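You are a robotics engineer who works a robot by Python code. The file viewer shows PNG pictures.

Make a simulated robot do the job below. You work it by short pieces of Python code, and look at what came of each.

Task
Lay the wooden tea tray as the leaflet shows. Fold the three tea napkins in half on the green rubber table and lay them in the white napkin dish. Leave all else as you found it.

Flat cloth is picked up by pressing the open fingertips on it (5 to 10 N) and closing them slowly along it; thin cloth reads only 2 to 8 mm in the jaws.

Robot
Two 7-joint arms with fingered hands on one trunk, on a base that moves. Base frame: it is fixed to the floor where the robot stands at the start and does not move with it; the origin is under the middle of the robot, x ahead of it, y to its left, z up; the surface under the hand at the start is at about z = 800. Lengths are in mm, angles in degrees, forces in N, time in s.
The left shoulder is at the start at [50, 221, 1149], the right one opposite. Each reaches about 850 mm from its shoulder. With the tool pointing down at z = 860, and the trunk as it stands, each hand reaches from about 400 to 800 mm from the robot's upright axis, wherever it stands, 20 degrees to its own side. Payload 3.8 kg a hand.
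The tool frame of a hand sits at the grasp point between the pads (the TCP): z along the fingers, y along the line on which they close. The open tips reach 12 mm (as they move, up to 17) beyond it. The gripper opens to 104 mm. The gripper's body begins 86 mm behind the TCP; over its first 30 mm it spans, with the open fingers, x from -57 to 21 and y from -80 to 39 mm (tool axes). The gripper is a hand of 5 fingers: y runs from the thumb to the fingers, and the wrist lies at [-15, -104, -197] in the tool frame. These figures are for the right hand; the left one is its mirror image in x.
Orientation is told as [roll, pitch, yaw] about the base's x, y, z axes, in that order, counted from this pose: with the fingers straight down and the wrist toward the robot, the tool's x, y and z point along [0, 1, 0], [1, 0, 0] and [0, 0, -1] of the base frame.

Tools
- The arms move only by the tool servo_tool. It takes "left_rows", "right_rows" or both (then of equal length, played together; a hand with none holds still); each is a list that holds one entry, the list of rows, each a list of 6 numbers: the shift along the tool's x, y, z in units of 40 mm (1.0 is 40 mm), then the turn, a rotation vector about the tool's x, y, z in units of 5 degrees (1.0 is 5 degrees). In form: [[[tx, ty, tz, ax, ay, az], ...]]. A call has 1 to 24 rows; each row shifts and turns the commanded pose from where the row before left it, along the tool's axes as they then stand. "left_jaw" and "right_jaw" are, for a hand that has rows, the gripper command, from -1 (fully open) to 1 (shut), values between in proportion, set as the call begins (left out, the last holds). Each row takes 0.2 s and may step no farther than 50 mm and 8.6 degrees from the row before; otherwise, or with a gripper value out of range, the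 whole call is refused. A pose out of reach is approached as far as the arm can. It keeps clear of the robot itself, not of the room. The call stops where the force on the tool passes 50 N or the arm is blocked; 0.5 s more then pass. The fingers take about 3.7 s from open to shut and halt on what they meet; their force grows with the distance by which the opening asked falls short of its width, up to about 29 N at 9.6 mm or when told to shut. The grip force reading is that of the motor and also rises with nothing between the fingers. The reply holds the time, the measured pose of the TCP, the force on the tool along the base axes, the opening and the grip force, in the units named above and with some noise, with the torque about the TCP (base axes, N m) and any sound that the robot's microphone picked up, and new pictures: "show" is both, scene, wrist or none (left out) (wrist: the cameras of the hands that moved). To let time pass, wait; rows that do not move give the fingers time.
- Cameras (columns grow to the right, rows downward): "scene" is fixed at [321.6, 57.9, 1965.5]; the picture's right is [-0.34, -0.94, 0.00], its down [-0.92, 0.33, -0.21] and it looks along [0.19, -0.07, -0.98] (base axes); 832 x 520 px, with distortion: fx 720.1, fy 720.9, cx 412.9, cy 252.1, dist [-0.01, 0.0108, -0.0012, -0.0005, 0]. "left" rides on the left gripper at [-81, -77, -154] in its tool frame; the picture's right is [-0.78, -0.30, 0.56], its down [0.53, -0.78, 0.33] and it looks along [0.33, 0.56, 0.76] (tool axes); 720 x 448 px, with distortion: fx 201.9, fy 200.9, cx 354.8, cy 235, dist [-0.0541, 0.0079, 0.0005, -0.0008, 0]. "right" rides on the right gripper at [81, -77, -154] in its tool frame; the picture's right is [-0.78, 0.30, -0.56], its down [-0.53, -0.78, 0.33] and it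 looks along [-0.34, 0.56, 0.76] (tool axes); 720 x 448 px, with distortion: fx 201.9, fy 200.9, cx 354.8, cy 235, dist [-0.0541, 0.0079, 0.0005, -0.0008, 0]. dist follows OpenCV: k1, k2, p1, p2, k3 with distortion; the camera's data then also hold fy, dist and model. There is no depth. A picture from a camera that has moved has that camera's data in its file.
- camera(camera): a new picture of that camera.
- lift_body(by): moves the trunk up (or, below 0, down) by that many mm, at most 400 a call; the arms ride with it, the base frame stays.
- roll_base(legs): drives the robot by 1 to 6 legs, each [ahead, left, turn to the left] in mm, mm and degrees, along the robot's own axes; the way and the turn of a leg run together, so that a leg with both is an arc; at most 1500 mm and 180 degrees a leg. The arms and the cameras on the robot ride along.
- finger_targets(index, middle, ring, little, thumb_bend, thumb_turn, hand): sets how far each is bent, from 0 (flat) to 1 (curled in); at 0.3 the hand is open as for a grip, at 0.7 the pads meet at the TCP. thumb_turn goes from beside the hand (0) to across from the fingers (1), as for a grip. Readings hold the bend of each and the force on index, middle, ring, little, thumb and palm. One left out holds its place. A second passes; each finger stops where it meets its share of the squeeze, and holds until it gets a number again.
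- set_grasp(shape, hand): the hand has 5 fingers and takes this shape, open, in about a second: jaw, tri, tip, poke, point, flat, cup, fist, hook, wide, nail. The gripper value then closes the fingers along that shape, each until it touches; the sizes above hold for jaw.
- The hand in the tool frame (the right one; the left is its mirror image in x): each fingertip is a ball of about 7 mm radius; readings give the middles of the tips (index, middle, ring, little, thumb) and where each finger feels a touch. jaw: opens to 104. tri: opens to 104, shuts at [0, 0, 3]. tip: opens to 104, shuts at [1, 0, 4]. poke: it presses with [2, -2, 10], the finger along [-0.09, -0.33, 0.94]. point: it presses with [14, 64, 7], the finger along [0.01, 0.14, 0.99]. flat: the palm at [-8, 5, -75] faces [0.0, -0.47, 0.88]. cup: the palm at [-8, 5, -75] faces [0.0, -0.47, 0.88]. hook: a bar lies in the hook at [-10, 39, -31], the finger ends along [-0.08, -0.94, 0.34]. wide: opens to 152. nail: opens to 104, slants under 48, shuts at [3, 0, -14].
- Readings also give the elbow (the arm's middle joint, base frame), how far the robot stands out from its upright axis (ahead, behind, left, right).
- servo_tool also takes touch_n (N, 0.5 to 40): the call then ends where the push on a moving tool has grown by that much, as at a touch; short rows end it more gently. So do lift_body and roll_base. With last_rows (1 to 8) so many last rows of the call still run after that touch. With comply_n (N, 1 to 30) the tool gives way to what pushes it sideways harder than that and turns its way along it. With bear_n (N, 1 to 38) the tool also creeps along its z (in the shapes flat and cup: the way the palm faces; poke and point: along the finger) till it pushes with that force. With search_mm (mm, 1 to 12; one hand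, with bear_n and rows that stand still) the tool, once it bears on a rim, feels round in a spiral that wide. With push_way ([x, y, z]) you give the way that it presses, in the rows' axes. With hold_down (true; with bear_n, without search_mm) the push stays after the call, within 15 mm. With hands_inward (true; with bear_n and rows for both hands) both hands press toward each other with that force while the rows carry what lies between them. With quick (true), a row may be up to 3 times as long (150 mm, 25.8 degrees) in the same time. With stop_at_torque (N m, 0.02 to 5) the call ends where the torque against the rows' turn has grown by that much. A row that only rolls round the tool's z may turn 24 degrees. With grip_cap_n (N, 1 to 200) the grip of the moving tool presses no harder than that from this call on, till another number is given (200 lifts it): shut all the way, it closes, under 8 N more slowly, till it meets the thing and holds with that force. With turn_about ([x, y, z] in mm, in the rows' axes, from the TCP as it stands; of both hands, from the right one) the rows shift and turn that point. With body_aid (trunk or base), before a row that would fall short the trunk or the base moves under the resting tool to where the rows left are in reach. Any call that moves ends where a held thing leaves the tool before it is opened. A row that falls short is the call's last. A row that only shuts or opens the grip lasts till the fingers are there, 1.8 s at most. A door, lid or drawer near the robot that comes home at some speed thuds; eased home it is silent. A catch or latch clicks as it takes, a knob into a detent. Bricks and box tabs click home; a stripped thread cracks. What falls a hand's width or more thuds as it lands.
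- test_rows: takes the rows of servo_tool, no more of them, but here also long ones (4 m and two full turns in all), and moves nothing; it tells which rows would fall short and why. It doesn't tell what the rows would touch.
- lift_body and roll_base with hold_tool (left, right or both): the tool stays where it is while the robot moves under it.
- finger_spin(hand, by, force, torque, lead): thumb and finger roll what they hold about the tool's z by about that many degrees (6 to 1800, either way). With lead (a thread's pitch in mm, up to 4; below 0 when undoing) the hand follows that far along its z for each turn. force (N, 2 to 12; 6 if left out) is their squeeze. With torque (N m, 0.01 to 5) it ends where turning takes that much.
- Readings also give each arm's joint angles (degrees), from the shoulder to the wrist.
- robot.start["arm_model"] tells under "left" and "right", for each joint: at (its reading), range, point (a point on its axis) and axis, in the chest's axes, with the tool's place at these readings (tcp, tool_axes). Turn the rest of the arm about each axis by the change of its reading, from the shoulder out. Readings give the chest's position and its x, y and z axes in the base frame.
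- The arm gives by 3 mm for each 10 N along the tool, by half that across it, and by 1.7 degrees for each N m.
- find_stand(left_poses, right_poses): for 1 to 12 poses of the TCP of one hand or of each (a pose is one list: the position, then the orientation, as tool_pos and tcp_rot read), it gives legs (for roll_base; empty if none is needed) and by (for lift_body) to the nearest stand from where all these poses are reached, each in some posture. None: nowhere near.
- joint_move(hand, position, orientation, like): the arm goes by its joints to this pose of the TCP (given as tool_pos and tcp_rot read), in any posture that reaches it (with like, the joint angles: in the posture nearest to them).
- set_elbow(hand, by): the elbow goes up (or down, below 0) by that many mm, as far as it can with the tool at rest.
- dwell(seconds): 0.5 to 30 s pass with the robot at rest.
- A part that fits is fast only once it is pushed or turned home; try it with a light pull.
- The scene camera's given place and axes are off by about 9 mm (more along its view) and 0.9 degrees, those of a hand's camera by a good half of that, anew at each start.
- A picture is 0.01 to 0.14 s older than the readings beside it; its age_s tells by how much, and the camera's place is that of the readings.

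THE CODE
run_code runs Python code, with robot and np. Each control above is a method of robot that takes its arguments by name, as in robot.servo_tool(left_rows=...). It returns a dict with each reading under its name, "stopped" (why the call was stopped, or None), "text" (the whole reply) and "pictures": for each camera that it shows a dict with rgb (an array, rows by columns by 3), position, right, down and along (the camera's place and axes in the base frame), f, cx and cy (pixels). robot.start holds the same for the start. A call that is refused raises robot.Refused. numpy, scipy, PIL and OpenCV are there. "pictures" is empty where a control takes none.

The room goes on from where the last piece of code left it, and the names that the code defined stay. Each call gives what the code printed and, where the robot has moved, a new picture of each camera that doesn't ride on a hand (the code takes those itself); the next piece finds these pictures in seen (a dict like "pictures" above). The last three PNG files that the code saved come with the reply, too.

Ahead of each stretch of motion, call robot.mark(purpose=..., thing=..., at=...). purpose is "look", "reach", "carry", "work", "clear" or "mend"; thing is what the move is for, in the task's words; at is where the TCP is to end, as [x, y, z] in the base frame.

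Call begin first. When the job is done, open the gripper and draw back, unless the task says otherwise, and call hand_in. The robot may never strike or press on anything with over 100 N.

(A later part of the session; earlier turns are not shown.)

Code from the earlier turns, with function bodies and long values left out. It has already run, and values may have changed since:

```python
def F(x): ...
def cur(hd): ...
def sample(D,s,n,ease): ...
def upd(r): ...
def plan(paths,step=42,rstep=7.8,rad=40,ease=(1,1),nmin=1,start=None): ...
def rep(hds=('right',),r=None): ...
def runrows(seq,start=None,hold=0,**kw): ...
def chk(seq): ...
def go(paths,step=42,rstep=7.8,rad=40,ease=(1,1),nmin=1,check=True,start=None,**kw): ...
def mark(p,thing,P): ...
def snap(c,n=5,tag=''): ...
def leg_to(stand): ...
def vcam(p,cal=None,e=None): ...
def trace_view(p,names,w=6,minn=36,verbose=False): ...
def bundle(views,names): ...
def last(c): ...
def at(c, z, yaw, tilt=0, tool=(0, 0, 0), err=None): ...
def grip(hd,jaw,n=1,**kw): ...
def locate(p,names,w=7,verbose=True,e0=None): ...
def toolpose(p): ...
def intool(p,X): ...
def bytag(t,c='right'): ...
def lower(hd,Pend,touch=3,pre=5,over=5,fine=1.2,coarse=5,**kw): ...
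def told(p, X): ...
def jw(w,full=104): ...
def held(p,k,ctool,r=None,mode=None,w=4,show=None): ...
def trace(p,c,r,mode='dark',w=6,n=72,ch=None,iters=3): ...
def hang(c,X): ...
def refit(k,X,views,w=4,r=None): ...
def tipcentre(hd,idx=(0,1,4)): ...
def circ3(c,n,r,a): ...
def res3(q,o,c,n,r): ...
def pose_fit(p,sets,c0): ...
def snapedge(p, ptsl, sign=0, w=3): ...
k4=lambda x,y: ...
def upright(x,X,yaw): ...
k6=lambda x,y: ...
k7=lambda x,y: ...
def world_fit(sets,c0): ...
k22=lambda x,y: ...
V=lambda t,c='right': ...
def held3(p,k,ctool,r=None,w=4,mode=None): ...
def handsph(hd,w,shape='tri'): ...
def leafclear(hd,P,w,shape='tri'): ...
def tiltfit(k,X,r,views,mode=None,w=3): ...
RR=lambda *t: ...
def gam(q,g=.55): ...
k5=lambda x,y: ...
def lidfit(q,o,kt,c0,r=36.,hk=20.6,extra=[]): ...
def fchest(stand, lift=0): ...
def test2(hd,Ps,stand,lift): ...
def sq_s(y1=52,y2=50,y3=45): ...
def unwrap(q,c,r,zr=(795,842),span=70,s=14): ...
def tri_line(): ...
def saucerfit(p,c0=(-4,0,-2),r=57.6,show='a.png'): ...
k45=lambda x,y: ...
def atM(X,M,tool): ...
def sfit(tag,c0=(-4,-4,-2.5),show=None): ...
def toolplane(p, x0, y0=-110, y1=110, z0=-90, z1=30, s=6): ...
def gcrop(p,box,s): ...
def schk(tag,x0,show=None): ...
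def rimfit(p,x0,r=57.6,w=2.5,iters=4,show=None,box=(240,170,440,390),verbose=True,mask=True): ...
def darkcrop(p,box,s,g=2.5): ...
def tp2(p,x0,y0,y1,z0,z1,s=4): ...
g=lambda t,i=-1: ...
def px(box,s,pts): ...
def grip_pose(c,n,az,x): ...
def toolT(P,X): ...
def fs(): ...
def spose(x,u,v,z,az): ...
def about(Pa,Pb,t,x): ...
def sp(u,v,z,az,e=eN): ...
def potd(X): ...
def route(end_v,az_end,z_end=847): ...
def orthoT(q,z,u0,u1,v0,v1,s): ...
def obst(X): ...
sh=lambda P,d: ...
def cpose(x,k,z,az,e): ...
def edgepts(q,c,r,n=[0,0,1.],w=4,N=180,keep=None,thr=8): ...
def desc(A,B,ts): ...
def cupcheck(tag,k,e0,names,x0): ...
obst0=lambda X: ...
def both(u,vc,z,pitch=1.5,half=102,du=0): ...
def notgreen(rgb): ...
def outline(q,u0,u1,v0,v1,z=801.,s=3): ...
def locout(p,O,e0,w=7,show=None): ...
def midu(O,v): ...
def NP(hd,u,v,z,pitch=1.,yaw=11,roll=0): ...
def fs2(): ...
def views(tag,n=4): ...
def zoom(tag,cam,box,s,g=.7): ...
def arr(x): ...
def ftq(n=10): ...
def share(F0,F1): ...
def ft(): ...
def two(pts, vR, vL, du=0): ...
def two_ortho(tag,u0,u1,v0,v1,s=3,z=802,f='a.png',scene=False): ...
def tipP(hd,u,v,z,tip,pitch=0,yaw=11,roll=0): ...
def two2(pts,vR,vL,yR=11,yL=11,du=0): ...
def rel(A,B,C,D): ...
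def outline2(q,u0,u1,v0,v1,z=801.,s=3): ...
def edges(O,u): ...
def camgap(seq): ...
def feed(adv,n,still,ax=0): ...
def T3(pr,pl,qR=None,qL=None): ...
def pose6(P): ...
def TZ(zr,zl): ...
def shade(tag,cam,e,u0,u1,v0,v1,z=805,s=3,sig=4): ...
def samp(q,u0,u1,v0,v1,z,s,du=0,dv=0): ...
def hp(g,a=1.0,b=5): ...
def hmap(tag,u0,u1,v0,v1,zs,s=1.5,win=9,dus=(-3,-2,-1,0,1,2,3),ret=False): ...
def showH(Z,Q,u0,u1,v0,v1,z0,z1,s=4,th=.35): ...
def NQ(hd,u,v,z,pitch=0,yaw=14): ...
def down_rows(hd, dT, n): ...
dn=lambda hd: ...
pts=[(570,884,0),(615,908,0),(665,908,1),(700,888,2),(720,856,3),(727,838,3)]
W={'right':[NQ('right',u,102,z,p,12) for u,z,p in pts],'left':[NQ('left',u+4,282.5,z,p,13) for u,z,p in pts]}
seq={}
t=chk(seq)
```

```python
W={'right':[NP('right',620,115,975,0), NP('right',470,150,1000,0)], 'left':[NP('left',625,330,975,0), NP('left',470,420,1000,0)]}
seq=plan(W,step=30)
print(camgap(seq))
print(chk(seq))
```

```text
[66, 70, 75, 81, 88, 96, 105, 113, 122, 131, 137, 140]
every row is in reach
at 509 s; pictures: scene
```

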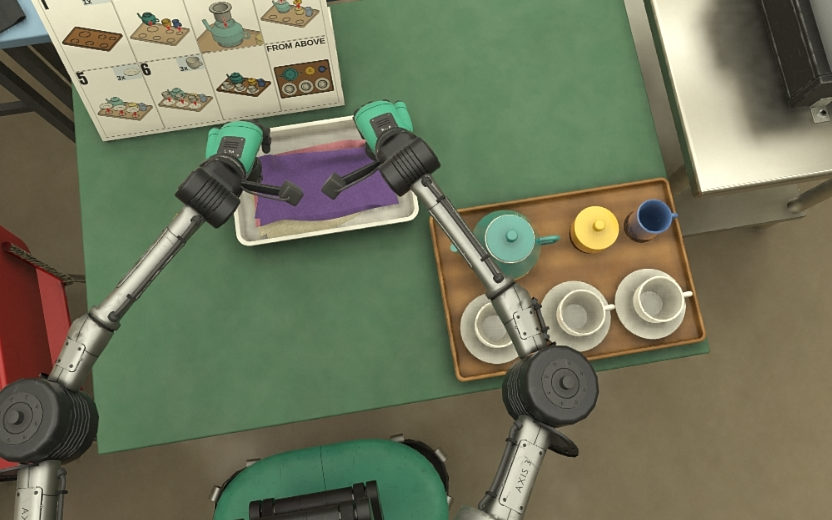

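```python
mark('clear','tea napkins in the white napkin dish',W['right'][-1])
r=runrows(seq,right_jaw=-1,left_jaw=-1)
print(r['text'][:1500])
```

```text
right T [ 473.   147.8 1002.5   11.2   -0.    -0.1] F [ 0.7  0.7 -0.1] w 98.0 gf 0.0 ff [0.0, 0.0, 0.0, 0.0, 0.0, 0.0] q [83, 68, -64, 130, 65, -78, 49]
left T [ 467.4  421.4 1001.8  -11.2   -0.2   -0. ] F [0.1 0.  0. ] w 103.6 gf 0.1 ff [0.1, 0.1, 0.1, 0.0, 0.0, 0.0] q [93, 52, -75, 128, 61, -84, 64]
t 511.6 stopped: None {"left joints allow a turn about the tool's z of": [220.0, -140.0], "right joints allow a turn about the tool's z of": [140.0, -210.0]}
t: 511.6
left_tool_pos: [534.1, 332.9, 1001.8]
left_tcp_rot: [0.0, 0.2, -21.3]
left_wrist_force: [0.1, 0.0, 0.0]
left_torque: [0.0, 0.02, -0.01]
left_width: 103.6
left_grasp_force: 0.1
left_shape: tri
left_bend: [0.3, 0.3, 0.95, 0.96, 0.3, 0.97]
left_finger forces: [0.1, 0.1, 0.1, 0.0, 0.0, 0.0]
left_fingertips: [[-8.6, 57.8, 3.5], [8.9, 58.9, 4.0], [24.7, -7.7, -54.9], [36.1, -7.8, -62.0], [-0.2, -59.0, 2.0]]
left_joint angles: [92.8, 51.5, -75.2, 128.2, 60.8, -84.3, 64.2]
left_elbow: [396.1, 704.9, 1138.0]
right_tool_pos: [491.6, 62.6, 1002.5]
right_tcp_rot: [-0.1, 0.0, 1.1]
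right_wrist_force: [0.7, 0.7, -0.1]
right_torque: [-0.08, 0.08, -0.05]
right_width: 98.0
right_grasp_force: 0.0
right_shape: tri
right_bend: [0.31, 0.3, 0.95, 0.96, 0.33, 0.97]
right_finger forces: [0.0, 0.0, 0.0, 0.0, 0.0, 0.0]
right_fingertips: [[9.0, 57.8, 3.0], [-8.8, 59.1, 3.4], [-25.1, -7.5, -55.9], [-37.1, -7.5, -61.8], [-0.2, -60.2, 2.1]]
right_joint angles: [82.9, 68.3, -64.2, 130.1, 65.4, -78.1, 49.4]
right_elbow: [162.0, -181.9, 1126.9]
left joints allow a turn about the tool's z of: [220.0, -140.0]
right joints allow a turn about the tool's z of: [140.0, -210.0]
trunk travel left (down, up): [-227.0, 229.0]
robot x, y, heading: [71.2, 322.7, -10.2]
stands out: [540.0, 380.0, 490.0, 550.0]
chest position: [79.4, 323.1, 1154.4]
chest axes: [[0.9746, -0.1761, -0.1385], [0.1778, 0.9841, -0.0001], [0.1363, -0.0246, 0.9904]]
at 512 s; pictures: scene
```

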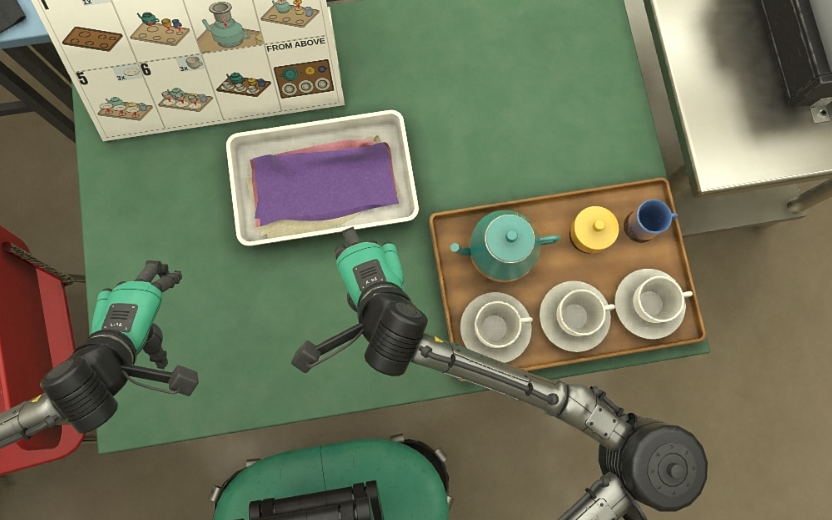

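Request:
hand_in()

```text
Handed in.
```

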